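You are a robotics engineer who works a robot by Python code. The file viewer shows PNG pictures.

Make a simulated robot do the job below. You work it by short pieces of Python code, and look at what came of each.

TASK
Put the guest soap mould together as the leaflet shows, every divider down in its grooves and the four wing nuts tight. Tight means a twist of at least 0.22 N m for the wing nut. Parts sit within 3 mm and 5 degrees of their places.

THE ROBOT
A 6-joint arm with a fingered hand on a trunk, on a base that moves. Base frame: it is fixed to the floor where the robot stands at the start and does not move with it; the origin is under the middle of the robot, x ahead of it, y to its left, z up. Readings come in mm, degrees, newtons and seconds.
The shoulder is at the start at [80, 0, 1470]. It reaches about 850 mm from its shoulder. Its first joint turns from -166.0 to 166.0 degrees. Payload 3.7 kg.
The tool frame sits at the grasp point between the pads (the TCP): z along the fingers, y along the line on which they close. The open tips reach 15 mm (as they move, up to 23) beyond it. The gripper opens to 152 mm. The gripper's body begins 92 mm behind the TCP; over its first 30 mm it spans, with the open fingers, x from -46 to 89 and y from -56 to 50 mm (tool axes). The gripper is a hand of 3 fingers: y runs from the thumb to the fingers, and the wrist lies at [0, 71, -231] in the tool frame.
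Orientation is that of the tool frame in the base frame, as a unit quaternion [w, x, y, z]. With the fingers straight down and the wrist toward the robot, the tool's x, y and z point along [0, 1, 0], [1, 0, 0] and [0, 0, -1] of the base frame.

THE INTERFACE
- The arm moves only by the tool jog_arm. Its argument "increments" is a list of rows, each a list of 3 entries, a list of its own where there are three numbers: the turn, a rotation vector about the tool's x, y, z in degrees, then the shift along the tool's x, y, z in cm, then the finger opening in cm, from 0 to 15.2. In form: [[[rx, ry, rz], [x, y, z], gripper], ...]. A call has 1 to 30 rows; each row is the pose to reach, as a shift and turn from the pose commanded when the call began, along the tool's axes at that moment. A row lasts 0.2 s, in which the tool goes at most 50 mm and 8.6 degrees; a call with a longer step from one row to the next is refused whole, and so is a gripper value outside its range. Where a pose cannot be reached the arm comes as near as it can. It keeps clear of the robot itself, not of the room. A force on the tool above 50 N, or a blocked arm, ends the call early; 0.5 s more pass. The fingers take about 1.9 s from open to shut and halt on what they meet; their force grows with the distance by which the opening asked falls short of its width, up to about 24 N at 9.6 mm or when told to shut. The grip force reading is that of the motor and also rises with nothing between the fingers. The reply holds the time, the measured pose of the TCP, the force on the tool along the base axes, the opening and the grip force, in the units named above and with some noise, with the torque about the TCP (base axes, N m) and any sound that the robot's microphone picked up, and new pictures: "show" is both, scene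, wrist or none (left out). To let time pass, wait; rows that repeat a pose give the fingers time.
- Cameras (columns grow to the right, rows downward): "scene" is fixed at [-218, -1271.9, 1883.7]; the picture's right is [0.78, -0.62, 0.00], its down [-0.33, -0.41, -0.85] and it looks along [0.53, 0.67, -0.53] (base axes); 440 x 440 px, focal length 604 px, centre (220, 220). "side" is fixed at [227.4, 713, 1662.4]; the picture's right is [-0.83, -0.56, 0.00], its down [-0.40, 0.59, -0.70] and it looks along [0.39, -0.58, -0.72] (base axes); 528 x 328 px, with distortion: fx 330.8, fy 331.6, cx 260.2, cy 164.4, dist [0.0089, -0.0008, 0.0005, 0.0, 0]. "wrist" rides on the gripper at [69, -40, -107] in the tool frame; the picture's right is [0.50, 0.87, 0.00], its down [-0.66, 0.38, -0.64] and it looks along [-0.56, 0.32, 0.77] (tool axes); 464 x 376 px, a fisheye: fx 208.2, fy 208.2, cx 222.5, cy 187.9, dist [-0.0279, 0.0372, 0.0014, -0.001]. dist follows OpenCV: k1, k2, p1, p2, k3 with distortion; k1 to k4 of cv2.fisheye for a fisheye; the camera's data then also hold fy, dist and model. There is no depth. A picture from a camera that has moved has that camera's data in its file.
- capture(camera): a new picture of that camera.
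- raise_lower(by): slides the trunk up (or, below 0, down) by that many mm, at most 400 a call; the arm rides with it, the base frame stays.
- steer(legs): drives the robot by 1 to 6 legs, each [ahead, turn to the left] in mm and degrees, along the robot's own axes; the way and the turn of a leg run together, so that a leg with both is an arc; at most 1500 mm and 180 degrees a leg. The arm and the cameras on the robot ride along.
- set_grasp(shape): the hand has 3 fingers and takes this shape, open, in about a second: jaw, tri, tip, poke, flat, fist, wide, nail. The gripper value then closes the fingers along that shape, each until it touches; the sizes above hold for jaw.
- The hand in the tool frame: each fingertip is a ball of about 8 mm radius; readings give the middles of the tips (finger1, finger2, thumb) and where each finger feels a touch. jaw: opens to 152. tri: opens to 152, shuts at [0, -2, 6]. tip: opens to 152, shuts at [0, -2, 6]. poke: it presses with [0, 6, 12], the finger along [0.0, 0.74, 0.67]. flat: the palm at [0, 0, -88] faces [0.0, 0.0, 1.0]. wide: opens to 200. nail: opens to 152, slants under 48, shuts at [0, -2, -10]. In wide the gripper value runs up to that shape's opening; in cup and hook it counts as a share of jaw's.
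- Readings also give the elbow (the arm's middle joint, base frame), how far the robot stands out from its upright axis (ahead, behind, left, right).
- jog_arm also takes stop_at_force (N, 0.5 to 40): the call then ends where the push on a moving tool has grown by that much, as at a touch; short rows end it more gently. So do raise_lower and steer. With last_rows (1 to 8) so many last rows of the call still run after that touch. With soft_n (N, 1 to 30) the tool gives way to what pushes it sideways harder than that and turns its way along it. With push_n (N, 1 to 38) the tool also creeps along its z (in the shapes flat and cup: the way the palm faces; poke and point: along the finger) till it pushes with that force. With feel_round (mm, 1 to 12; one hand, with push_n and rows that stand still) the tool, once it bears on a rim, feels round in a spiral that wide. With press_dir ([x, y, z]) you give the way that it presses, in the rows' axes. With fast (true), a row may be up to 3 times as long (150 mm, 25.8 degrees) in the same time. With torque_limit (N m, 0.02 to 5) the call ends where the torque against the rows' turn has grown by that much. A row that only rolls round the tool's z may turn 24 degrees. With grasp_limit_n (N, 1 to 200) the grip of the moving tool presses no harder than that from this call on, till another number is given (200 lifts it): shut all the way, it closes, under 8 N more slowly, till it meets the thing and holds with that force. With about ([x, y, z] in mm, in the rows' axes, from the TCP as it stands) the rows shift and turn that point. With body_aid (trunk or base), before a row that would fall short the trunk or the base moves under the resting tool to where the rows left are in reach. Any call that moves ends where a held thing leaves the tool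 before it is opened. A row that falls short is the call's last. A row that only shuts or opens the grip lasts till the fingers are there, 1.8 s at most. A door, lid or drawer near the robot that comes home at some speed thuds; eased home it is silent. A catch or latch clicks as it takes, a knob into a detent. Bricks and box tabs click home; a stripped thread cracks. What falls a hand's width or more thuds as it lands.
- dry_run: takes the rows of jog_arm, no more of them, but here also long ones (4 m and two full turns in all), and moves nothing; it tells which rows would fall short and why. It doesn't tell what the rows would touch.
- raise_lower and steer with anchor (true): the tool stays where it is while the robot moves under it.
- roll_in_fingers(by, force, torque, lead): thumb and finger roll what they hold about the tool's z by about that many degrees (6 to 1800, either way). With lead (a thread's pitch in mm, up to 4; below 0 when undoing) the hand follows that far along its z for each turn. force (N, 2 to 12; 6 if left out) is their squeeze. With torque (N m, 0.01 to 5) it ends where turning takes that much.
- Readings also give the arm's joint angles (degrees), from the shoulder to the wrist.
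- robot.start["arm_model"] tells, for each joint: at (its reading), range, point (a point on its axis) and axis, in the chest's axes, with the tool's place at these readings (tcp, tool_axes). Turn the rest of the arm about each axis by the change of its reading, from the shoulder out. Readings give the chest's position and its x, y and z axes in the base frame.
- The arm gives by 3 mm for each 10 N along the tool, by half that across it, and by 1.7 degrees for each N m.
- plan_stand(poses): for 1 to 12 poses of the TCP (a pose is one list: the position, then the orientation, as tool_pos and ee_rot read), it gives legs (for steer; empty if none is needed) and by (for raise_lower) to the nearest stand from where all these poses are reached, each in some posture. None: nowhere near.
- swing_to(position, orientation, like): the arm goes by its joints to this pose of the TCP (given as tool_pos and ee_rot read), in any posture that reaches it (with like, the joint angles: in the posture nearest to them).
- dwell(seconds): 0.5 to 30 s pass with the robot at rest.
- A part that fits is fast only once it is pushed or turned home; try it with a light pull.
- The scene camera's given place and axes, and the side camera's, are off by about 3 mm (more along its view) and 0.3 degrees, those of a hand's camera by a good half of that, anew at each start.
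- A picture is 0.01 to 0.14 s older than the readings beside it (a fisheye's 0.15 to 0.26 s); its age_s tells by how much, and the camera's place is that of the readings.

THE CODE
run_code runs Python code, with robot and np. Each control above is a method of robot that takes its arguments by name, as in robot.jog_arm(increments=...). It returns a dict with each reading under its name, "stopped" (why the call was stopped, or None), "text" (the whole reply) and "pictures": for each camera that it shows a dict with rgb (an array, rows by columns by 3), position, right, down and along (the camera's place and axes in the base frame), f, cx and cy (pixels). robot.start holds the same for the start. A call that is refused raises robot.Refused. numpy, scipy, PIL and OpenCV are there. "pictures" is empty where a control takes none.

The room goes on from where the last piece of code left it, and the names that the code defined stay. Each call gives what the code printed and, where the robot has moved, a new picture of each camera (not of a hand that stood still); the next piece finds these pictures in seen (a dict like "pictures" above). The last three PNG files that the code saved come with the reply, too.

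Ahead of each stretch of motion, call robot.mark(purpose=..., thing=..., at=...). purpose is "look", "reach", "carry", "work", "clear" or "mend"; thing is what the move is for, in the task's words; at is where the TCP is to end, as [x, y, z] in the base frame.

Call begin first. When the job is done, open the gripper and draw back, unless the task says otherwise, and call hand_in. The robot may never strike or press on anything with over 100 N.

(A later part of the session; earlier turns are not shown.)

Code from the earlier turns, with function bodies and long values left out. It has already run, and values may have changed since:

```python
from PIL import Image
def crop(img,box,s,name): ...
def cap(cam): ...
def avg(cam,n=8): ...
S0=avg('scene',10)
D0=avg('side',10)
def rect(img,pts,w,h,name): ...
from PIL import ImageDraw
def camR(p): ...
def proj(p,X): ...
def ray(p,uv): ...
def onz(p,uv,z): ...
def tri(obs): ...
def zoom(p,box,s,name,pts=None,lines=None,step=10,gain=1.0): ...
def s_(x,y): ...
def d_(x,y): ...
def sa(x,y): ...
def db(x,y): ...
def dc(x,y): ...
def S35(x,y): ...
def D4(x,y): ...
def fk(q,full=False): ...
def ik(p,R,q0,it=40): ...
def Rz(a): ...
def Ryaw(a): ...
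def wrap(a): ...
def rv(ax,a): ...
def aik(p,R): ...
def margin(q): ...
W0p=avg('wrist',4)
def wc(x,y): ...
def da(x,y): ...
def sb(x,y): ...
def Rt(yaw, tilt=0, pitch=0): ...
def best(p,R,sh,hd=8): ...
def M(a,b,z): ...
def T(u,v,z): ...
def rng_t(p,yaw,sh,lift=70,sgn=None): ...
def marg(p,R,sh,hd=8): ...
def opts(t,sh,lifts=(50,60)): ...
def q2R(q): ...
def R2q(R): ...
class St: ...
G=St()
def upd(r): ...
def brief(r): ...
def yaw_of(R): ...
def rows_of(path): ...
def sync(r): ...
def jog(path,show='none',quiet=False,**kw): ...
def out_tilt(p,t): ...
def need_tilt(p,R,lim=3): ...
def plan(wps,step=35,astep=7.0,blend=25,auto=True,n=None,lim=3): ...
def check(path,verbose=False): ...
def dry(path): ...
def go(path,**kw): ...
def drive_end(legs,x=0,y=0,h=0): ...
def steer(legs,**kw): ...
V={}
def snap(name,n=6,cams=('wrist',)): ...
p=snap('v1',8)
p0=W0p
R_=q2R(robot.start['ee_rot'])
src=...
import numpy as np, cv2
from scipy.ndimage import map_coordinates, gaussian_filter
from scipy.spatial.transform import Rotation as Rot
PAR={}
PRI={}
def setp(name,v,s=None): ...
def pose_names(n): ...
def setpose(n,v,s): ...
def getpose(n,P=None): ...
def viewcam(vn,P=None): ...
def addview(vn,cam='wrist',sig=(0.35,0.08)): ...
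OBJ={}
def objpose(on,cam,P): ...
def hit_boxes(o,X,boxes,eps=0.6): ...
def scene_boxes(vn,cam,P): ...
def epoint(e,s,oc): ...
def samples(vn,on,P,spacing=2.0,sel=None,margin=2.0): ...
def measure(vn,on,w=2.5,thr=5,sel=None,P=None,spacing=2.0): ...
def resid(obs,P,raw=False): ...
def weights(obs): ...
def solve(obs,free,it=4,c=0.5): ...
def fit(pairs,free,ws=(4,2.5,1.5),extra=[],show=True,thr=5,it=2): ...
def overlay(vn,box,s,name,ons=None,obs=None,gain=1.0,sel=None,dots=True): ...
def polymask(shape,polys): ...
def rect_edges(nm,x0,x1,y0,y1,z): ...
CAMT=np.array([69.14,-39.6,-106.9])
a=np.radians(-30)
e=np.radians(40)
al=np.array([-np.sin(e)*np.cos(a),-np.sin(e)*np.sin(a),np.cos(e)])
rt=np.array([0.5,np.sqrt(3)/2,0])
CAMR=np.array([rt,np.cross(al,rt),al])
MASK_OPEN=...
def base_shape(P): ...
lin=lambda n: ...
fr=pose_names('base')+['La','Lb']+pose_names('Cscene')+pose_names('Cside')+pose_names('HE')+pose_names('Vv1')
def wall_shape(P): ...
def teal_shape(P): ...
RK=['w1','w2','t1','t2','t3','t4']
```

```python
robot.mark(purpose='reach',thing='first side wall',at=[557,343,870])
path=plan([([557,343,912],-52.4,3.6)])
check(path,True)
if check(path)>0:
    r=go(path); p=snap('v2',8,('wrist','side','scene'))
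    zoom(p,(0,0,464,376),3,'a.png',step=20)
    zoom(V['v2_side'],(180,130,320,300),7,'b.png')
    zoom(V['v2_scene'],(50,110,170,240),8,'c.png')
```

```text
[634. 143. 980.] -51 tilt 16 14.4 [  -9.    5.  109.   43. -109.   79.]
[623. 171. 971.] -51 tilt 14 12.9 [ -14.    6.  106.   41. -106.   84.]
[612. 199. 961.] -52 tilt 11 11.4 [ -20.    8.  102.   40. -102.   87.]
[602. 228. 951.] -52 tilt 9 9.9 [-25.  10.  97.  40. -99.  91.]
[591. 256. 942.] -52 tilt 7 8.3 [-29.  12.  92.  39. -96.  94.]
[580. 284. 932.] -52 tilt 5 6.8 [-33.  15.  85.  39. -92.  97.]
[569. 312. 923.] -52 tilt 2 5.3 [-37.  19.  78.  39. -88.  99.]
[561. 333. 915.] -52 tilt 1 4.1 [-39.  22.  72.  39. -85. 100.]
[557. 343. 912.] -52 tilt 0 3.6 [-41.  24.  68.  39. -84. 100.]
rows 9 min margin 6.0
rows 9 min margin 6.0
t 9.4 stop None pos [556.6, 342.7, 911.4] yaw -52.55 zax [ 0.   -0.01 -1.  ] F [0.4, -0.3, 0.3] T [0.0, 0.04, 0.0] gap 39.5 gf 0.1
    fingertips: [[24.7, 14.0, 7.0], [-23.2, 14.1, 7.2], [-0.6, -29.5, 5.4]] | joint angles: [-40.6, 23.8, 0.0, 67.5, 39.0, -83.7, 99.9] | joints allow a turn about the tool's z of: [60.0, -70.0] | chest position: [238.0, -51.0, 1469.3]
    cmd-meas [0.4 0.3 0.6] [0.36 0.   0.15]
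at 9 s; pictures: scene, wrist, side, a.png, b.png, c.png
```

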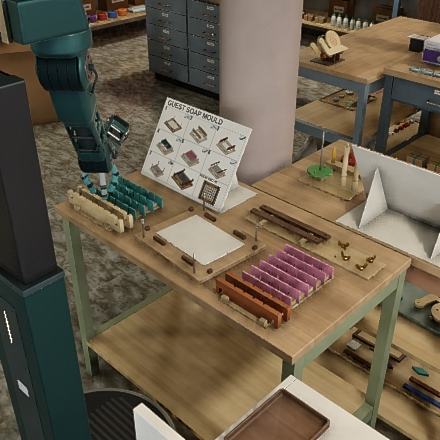

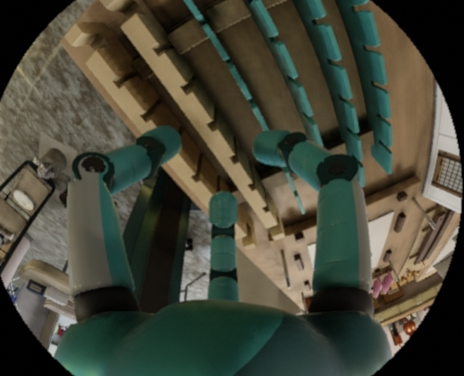

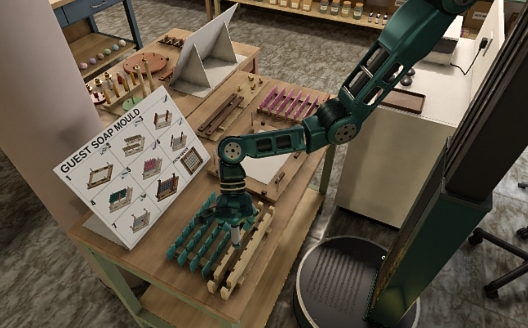

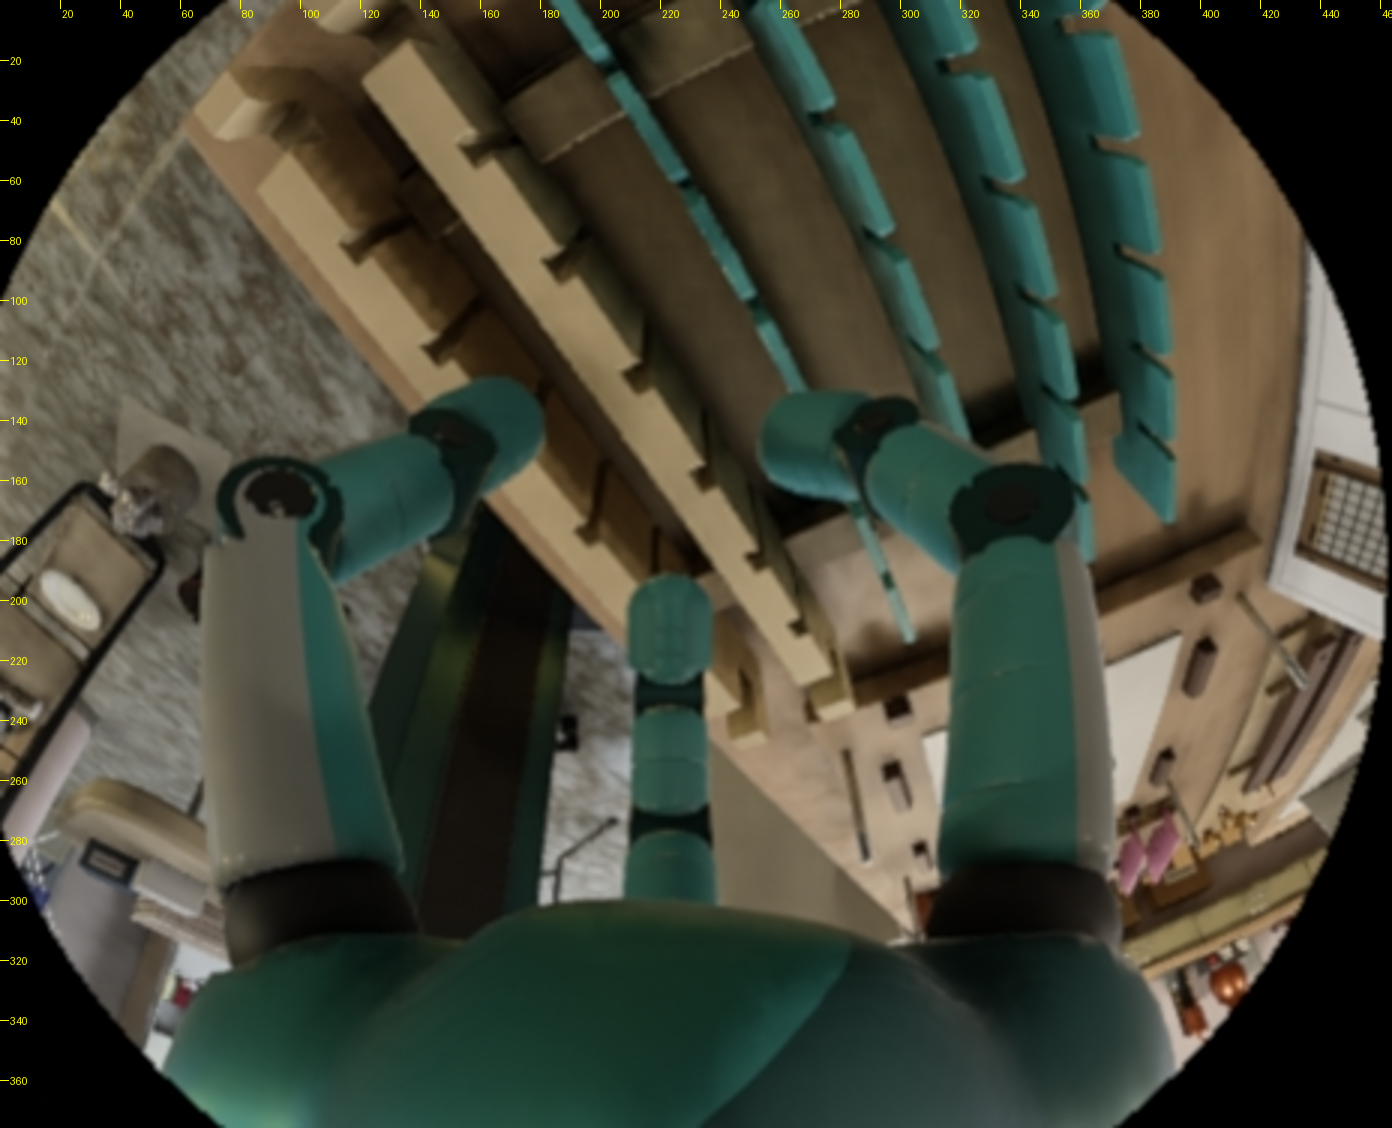

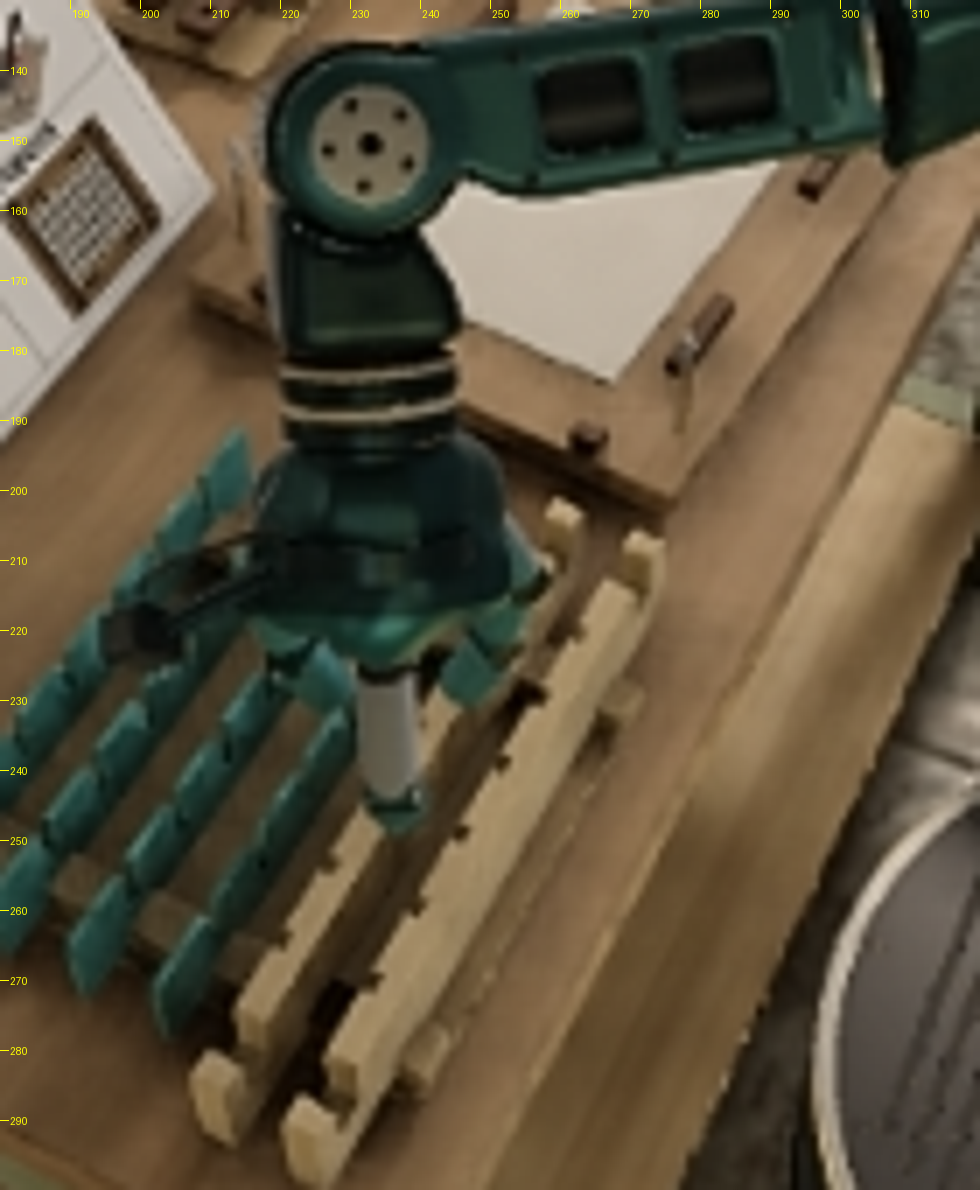

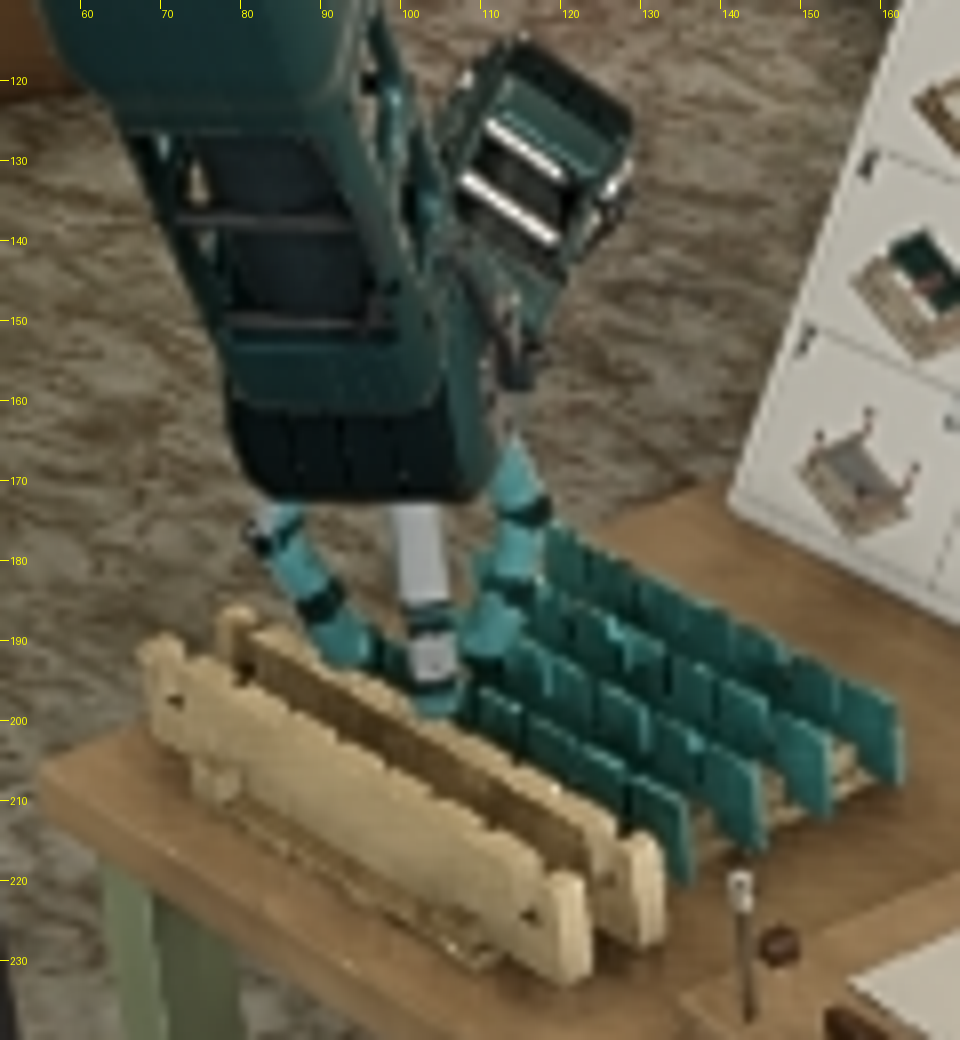

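```python
tc=dict(position=CAMT,right=CAMR[0],down=CAMR[1],along=CAMR[2],f=208.2,fy=208.2,cx=222.5,cy=187.9,dist=W0p['dist'],model='fisheye')
def onplane(uv,n,d):
    r=ray(tc,uv)[0]; t=(d-CAMT@n)/(r@n); return CAMT+t*r
for nm,uv,off in (('knuckle',(279/3,491/3),9),('distal',(448/3,437/3),8),('tip',(497/3,422/3),0),('base',(315/3,900/3),0),('open knuckle',(216/2.8,460/2.8),9),('open distal',(258/2.8,340/2.8),8),('open tip',(285/2.8,322/2.8),0)):
    print(nm,onplane(uv,np.array([1.,0,0]),off))
print(proj(tc,G.last['fingertips']),proj(tc,robot.start['fingertips']))
addview('v2'); V['v2']['objs']=['base']+RK
def handmask(tips,extra=1.5):
    m=np.zeros((376,464),np.uint8)
    cv2.fillPoly(m,[np.int32([[40,376],[62,322],[72,318],[72,292],[140,284],[143,308],[170,297],[250,296],[304,308],[308,284],[376,286],[378,318],[390,322],[410,376]])],1)
    for t in tips:
        t=np.array(t,float); rho=np.hypot(t[0],t[1]); u=np.array([t[0]/rho,t[1]/rho,0])
        b=np.array(FB); d=np.array([rho,t[2]])-b; D=np.linalg.norm(d); a=np.arctan2(d[0],d[1])+np.arccos(np.clip((FL1**2+D*D-FL2**2)/(2*FL1*D),-1,1))
        k=b+FL1*np.array([np.sin(a),np.cos(a)]); mid=0.45*k+0.55*np.array([rho,t[2]]); nn=np.array([t[2]-k[1],-(rho-k[0])]); mid=mid+nn/np.linalg.norm(nn)*FBULGE
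        chain=[(b,11.5),(k,10.5),(mid,9.5),(np.array([rho,t[2]]),8.7)]
        for (a0,r0),(a1,r1) in zip(chain[:-1],chain[1:]):
            for s in np.linspace(0,1,12):
                c=a0*(1-s)+a1*s; X=u*c[0]+[0,0,c[1]]; uv=proj(tc,X)[0]
                cv2.circle(m,(int(round(uv[0])),int(round(uv[1]))),int(round(208*np.arcsin((r0*(1-s)+r1*s)/np.linalg.norm(X-CAMT))*1.08+extra)),1,-1)
    return m.astype(bool)
FB=(36,-84);FL1=57;FL2=48;FBULGE=1.0
def showmask(vn,name):
    a=V[vn]['rgb'].copy(); m=V[vn]['mask'].astype(np.uint8); e=cv2.dilate(m,np.ones((3,3),np.uint8))-m; a[e>0]=(255,0,0); zoom(a,(0,0,464,376),2.5,name,step=20)
V['v2']['mask']=handmask(G.last['fingertips']); showmask('v2','a.png')
V['tmp']=dict(rgb=V['v1']['rgb'],mask=handmask(V['v1']['tips'])); showmask('tmp','b.png')
overlay('v2',(50,0,400,260),4,'c.png')
```

```text
knuckle [  9.   -65.64 -45.03]
distal [  8.   -48.23 -14.78]
tip [  0.   -41.8   10.31]
base [  0.   -41.55 -90.51]
open knuckle [  9.   -71.16 -49.13]
open distal [  8.   -83.22 -15.57]
open tip [  0.   -88.14   7.51]
[[260.59 151.38]
 [222.95 199.21]
 [181.08 152.94]] [[338.09 118.37]
 [222.19 243.15]
 [105.45 119.86]]
at 9 s; pictures: a.png, b.png, c.png
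```

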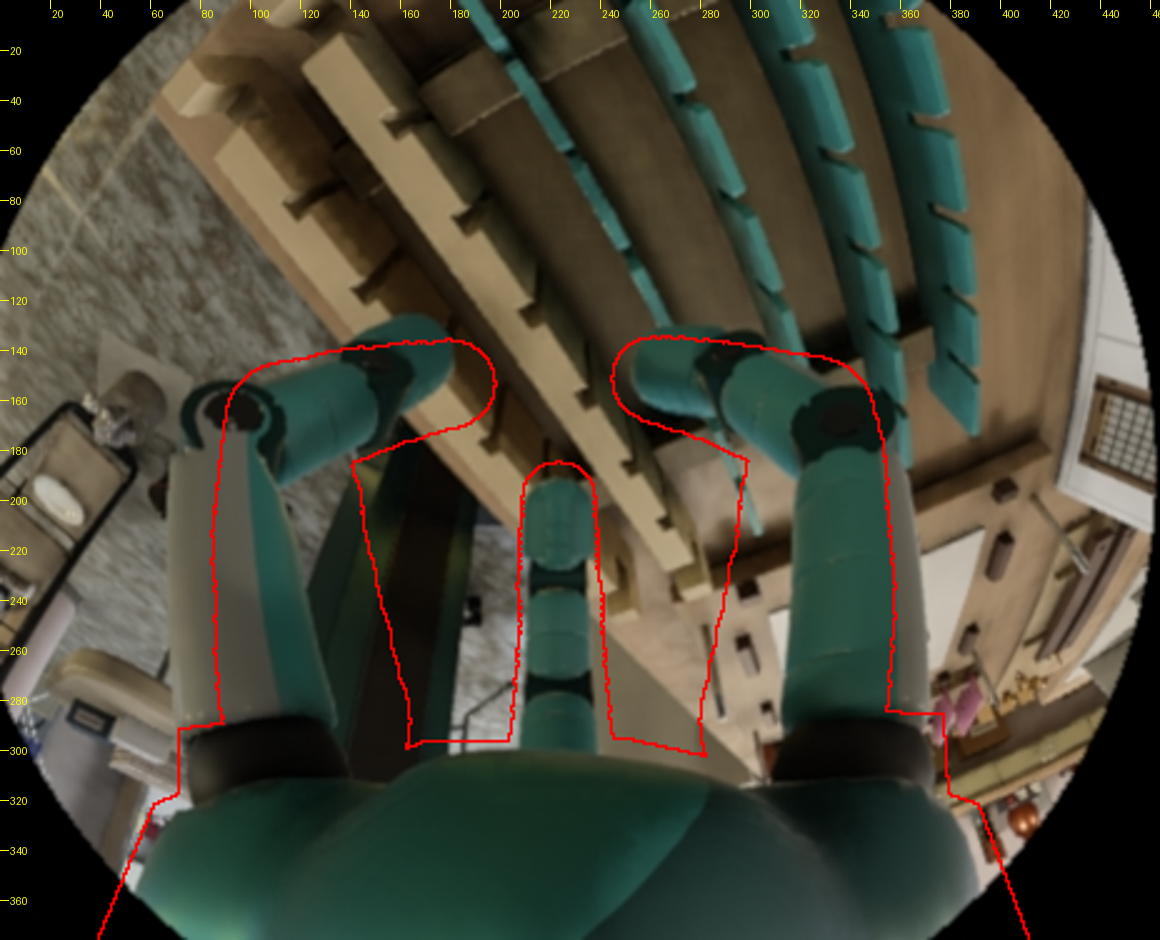

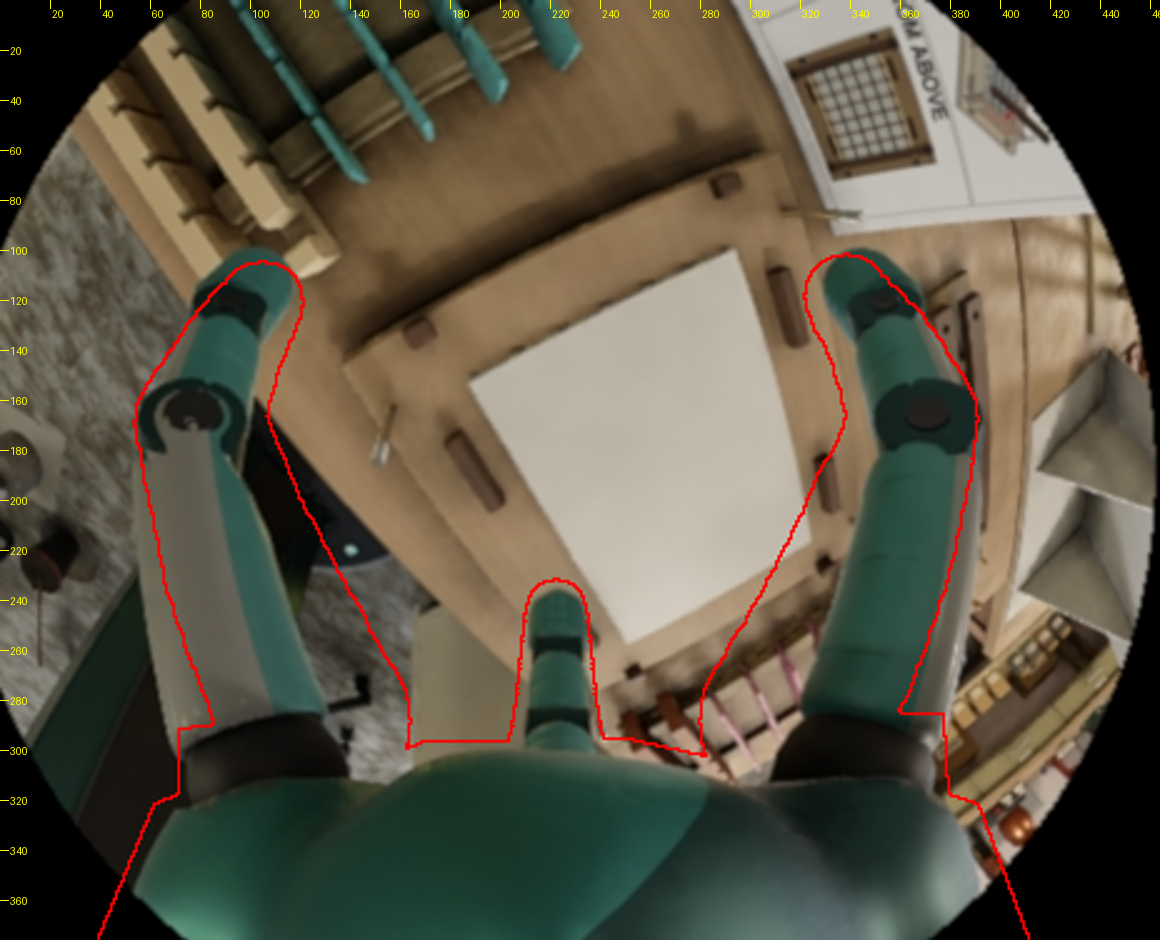

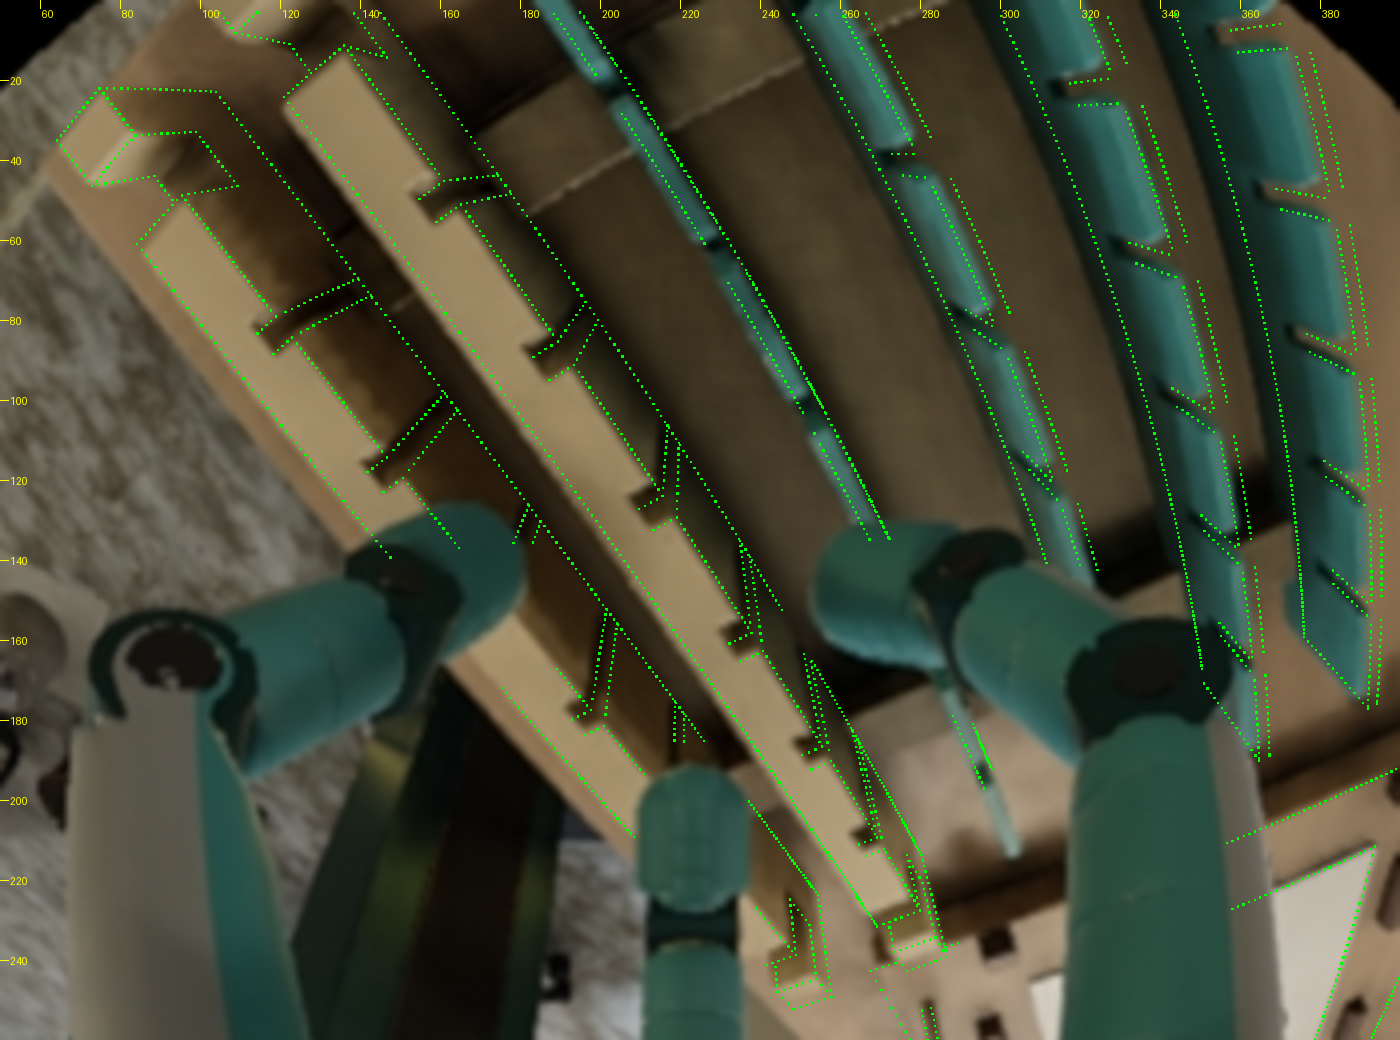

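```python
print(V['v2']['age_s'],V['v2']['position'])
def rest(s=0.5,quiet=False):
    r=robot.dwell(seconds=s); upd(r)
    if not quiet: brief(r)
    return r
r=rest(); p=snap('v2',8); print(p['age_s'],p['position']); addview('v2'); print(V['v2']['p0'],yaw_of(V['v2']['R0']),V['v2']['R0'][:,2]*57.3)
V['v2']['objs']=['base']+RK
FB=(42,-92);FL1=52;FL2=56;FBULGE=2.0
V['v2']['mask']=handmask(G.last['fingertips']); showmask('v2','a.png')
V['tmp']=dict(rgb=V['v1']['rgb'],mask=handmask(V['v1']['tips'])); showmask('tmp','b.png')
```

```text
0.237 [ 588.9  416.8 1016.9]
t 9.9 stop None pos [556.8, 342.5, 911.5] yaw -52.55 zax [-0. -0. -1.] F [0.4, -0.4, -1.0] T [0.02, 0.0, 0.0] gap 35.9 gf 0.0
    mean force: [0.46, 0.31, 0.3] | fingertips: [[20.3, 10.9, 4.4], [-19.7, 11.4, 5.4], [-0.2, -26.4, 5.9]] | joint angles: [-40.5, 23.7, 0.0, 67.6, 39.1, -83.8, 99.8] | chest position: [238.0, -50.9, 1469.3]
0.215 [ 589.1  416.3 1017. ]
[558.46 342.33 910.39] -52.50856059226081 [  0.06  -0.25 -57.3 ]
at 10 s; pictures: scene, wrist, side, a.png, b.png
```

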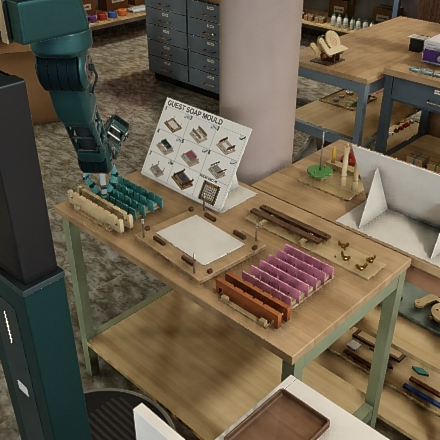

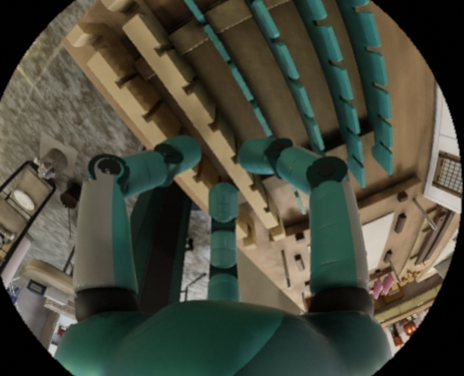

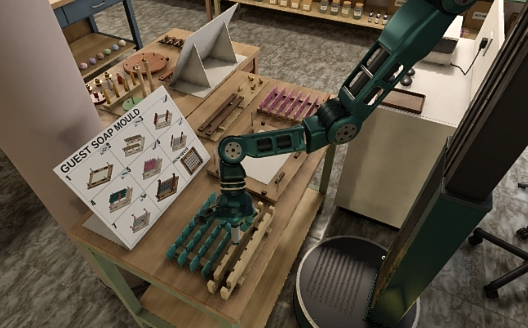

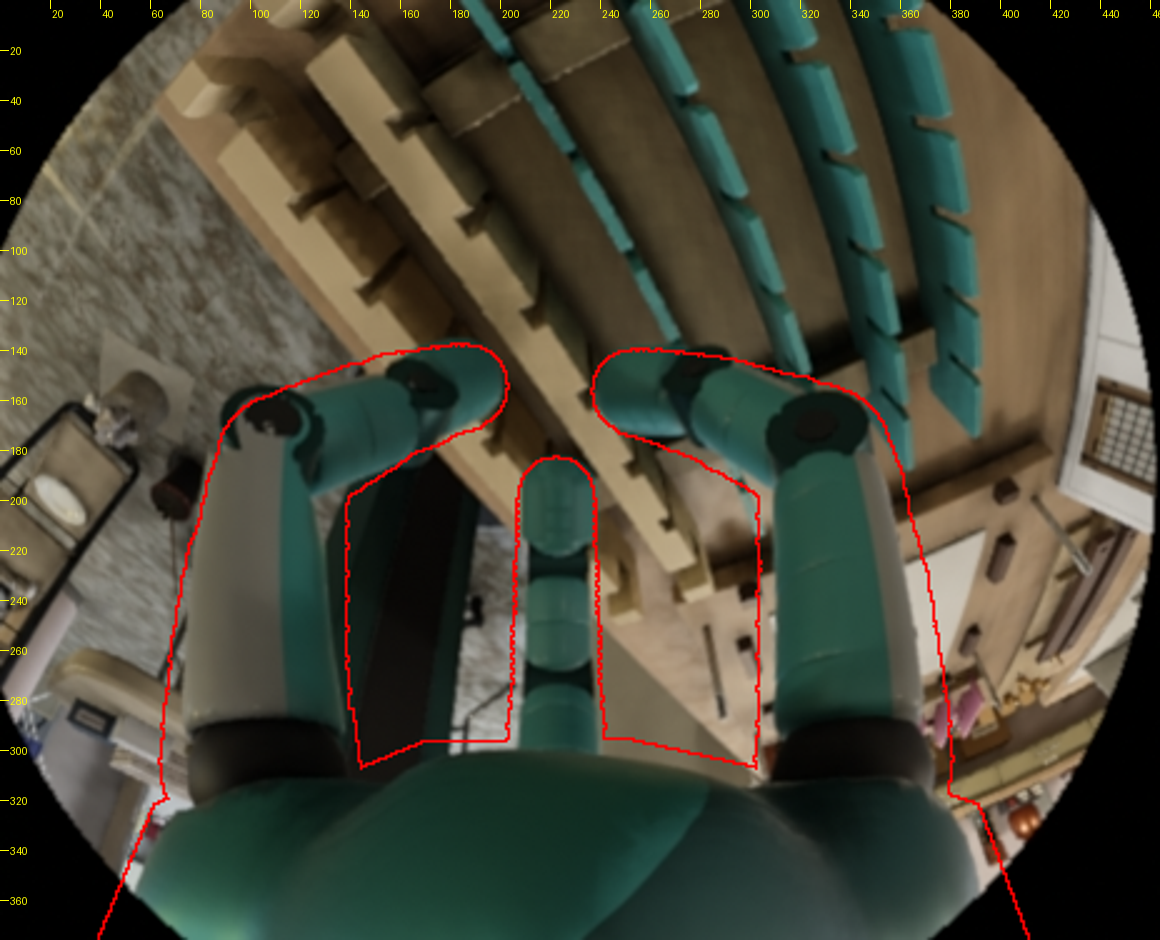

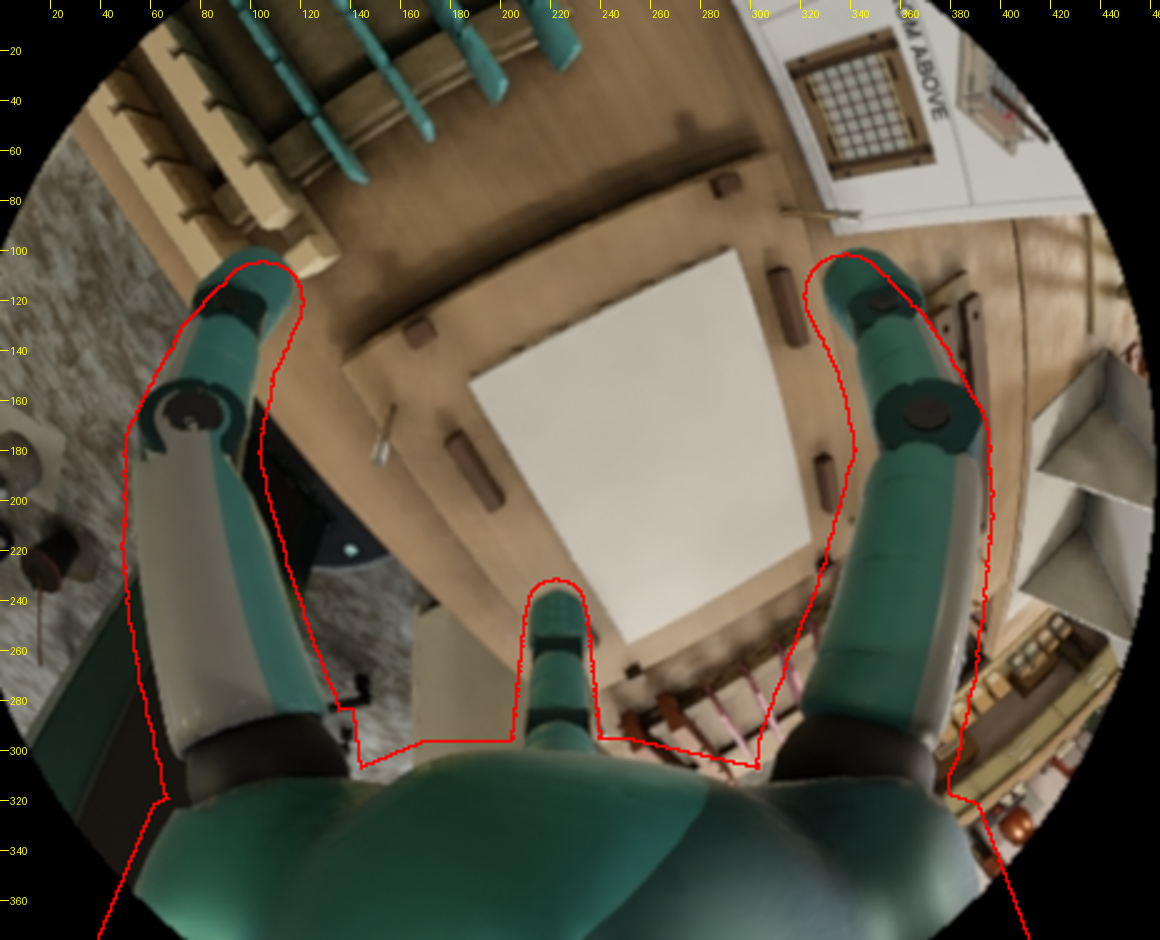

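```python
for vn in('v1','v2'):
    for k,s in zip(pose_names('V'+vn),[0.8]*3+[0.15]*3): PRI[k]=(0,s)
V['v1']['mask']=MASK_OPEN
for i in range(4):
    PAR['t%d.z'%(i+1)]=870; PAR['t%d.x'%(i+1)]-=1.5
for w in('w1','w2'): PAR[w+'.z']=875.5; PAR[w+'.x']-=0.7
def pn(o,ks='x y z rz'): return [o+'.'+k for k in ks.split()]
tops=lambda n:n.startswith(('top','ear','notchtop'))
fr=sum([pn(o) for o in RK],[])+['Wt']
o=fit([(v,k,tops) for v in('v1','v2','D0') for k in RK],fr,ws=(3,2,1.5),thr=6)
overlay('v2',(50,0,400,260),4,'a.png',obs=o); overlay('v1',(20,0,250,130),6,'b.png',obs=o)
```

```text
n 1238 median |r| 0.41 w1.x=518.03(0.08)  w1.y=336.64(0.11)  w1.z=871.98(0.14)  w1.rz=7.47(0.03)  w2.x=556.32(0.06)  w2.y=342.03(0.09)  w2.z=872.25(0.15)  w2.rz=7.42(0.03)  t1.x=605.95(0.10)  t1.y=247.79(0.27)  t1.z=864.55(0.56)  t1.rz=6.70(0.10)  t2.x=630.87(0.13)  t2.y=352.46(0.33)  t2.z=878.50(0.66)  t2.rz=7.73(0.05)  t3.x=667.88(0.26)  t3.y=353.92(0.32)  t3.z=876.60(0.57)  t3.rz=7.81(0.05)  t4.x=709.53(0.61)  t4.y=320.07(3.17)  t4.z=873.37(0.59)  t4.rz=8.64(0.09)  Wt=7.20(0.04)
at 10 s; pictures: a.png, b.png
```

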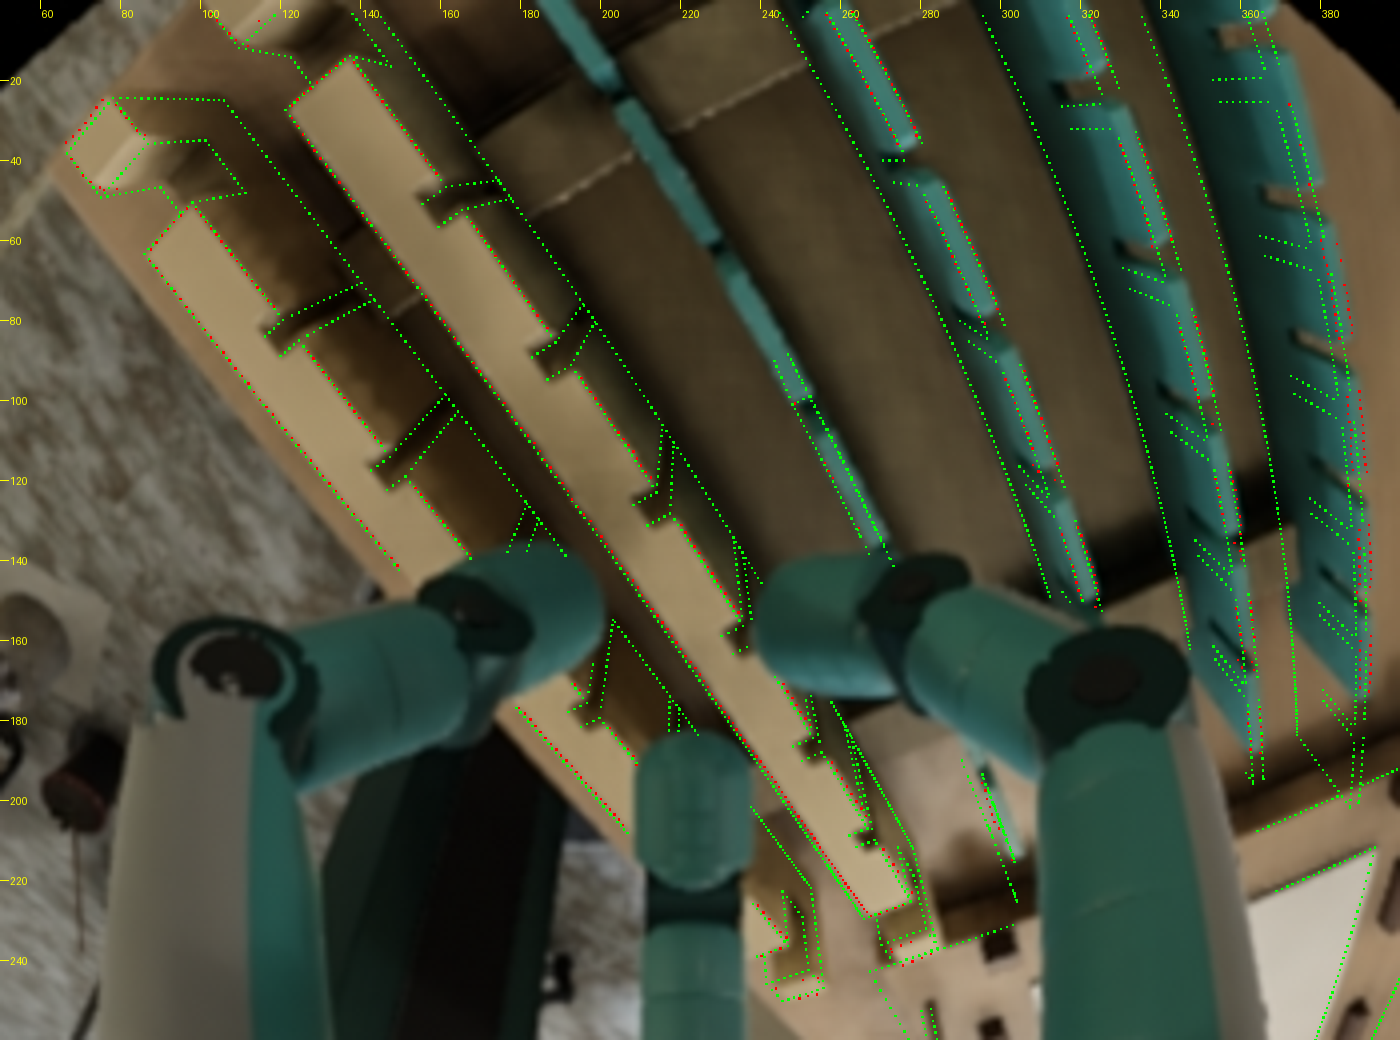

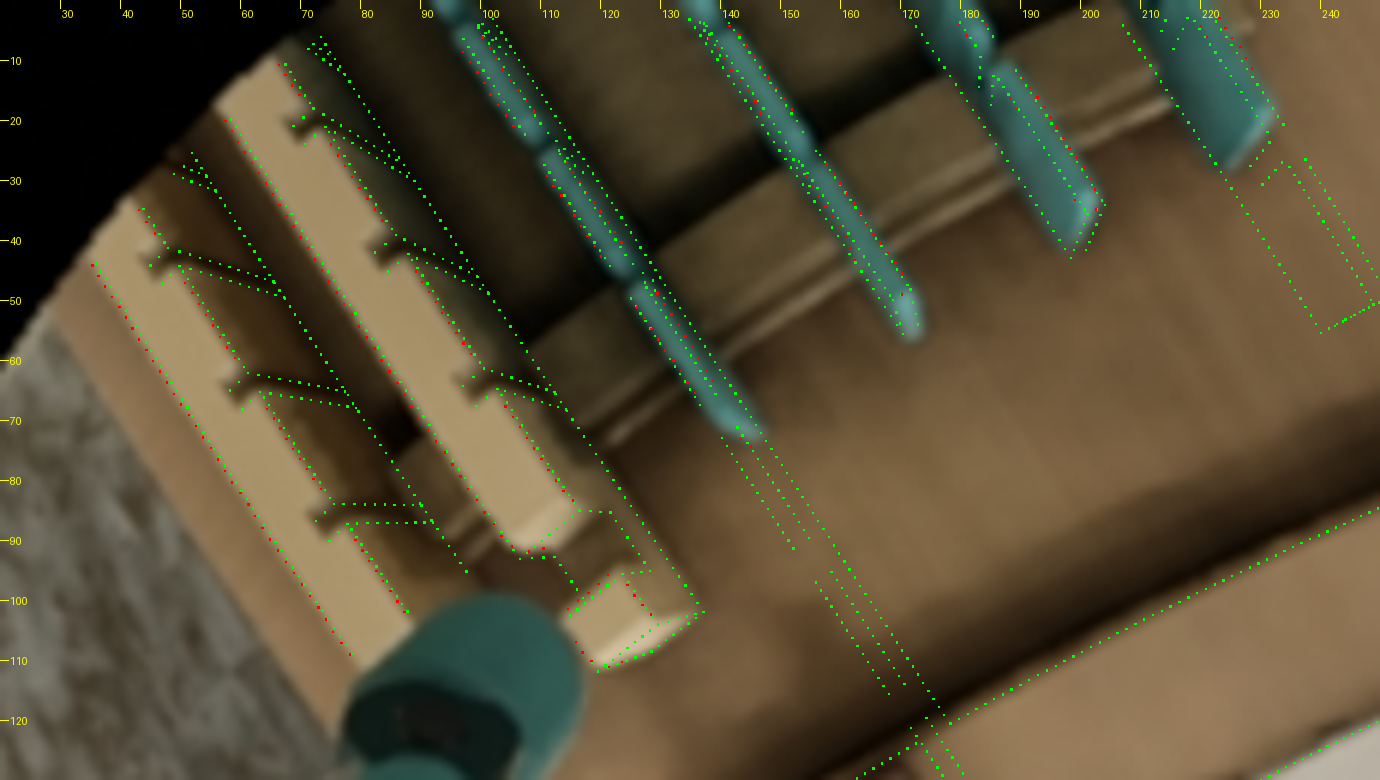

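```python
for i in range(4):
    setpose('t%d'%(i+1),[594+37.7*i,347+5*i,869,0,0,7.5],[2,1.5,2,.5,.3,.5])
for w in('w1','w2'):
    setpose(w,[PAR[k] for k in pose_names(w)],[3,3,3,.1,.3,.5])
PAR['Wn']=8.0
sw=lambda n:n.startswith(('top','ear','notchtop','gtop'))
st=lambda n:n.startswith(('top','slot','vend'))
VS=['v1','v2','D0']
fr=sum([pn(o) for o in RK],[])+['Wt']
PR=[(v,k,sw) for v in VS for k in RK[:2]]+[(v,k,st) for v in VS for k in RK[2:]]
o=fit(PR,fr,ws=(3,2),thr=6)
CAL=pose_names('HE')+pose_names('Cside')+pose_names('Cscene')+pose_names('Vv1')+pose_names('Vv2')
fr+=['WL','Wn','Wy','pitch','Gw','Dt','TL','Sw','La','Lb']+CAL+pn('base')
o=fit(PR+[(k,'base',lin) for k in('S0','D0','v1','v2')],fr,ws=(2,1.5,1.5),thr=6,show='all')
overlay('v2',(50,0,400,260),4,'a.png',obs=o); zoom(V['v2'],(55,0,235,135),8,'b.png',gain=1.3); zoom(V['v2'],(290,0,410,190),7,'c.png',gain=1.3)
```

```text
n 1710 median |r| 0.43 w1.x=517.99(0.08)  w1.y=337.42(0.08)  w1.z=872.29(0.14)  w1.rz=7.43(0.03)  w2.x=556.29(0.06)  w2.y=342.71(0.06)  w2.z=872.38(0.12)  w2.rz=7.43(0.03)  t1.x=594.11(0.06)  t1.y=348.81(0.29)  t1.z=864.65(0.41)  t1.rz=6.94(0.03)  t2.x=631.98(0.10)  t2.y=354.34(0.15)  t2.z=872.05(0.46)  t2.rz=7.36(0.05)  t3.x=670.46(0.12)  t3.y=358.46(0.09)  t3.z=870.37(0.25)  t3.rz=7.68(0.05)  t4.x=707.46(0.16)  t4.y=363.93(0.08)  t4.z=870.93(0.20)  t4.rz=7.90(0.06)  Wt=7.20(0.04)
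n 2144 median |r| 0.11 w1.x=518.26(0.80)  w1.y=336.86(0.68)  w1.z=873.76(0.81)  w1.rz=7.56(0.12)  w2.x=556.07(0.78)  w2.y=341.96(0.66)  w2.z=873.76(0.80)  w2.rz=7.60(0.12)  t1.x=593.88(0.78)  t1.y=347.39(0.68)  t1.z=869.31(0.84)  t1.rz=7.58(0.12)  t2.x=631.72(0.79)  t2.y=352.81(0.65)  t2.z=868.50(0.86)  t2.rz=7.58(0.12)  t3.x=669.73(0.80)  t3.y=357.14(0.65)  t3.z=868.53(0.81)  t3.rz=7.62(0.12)  t4.x=707.35(0.83)  t4.y=362.40(0.67)  t4.z=868.74(0.83)  t4.rz=7.60(0.13)  Wt=7.07(0.03)  WL=143.33(0.37)  Wn=8.44(0.08)  Wy=123.92(0.31)  pitch=33.99(0.09)  Gw=3.84(0.05)  Dt=2.12(0.02)  TL=121.09(0.31)  Sw=2.42(0.05)  La=82.68(0.23)  Lb=117.03(0.35)  HE.x=-1.64(0.86)  HE.y=1.81(0.84)  HE.z=0.55(0.90)  HE.rx=0.03(0.12)  HE.ry=-0.11(0.14)  HE.rz=0.20(0.14)  Cside.x=-0.16(2.29)  Cside.y=1.23(1.76)  Cside.z=1.07(2.51)  Cside.rx=-0.13(0.09)  Cside.ry=-0.40(0.15)  Cside.rz=-0.12(0.12)  Cscene.x=-0.05(3.53)  Cscene.y=3.60(3.57)  Cscene.z=-0.52(3.71)  Cscene.rx=-0.23(0.12)  Cscene.ry=-0.00(0.15)  Cscene.rz=0.27(0.14)  Vv1.x=0.63(0.62)  Vv1.y=-0.87(0.63)  Vv1.z=0.14(0.58)  Vv1.rx=0.01(0.11)  Vv1.ry=0.01(0.12)  Vv1.rz=-0.04(0.10)  Vv2.x=-0.70(0.59)  Vv2.y=0.18(0.61)  Vv2.z=-0.25(0.57)  Vv2.rx=0.02(0.11)  Vv2.ry=0.03(0.12)  Vv2.rz=-0.04(0.10)  base.x=700.58(1.11)  base.y=-3.13(1.02)  base.z=839.63(0.89)  base.rz=3.52(0.14)
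at 10 s; pictures: a.png, b.png, c.png
```

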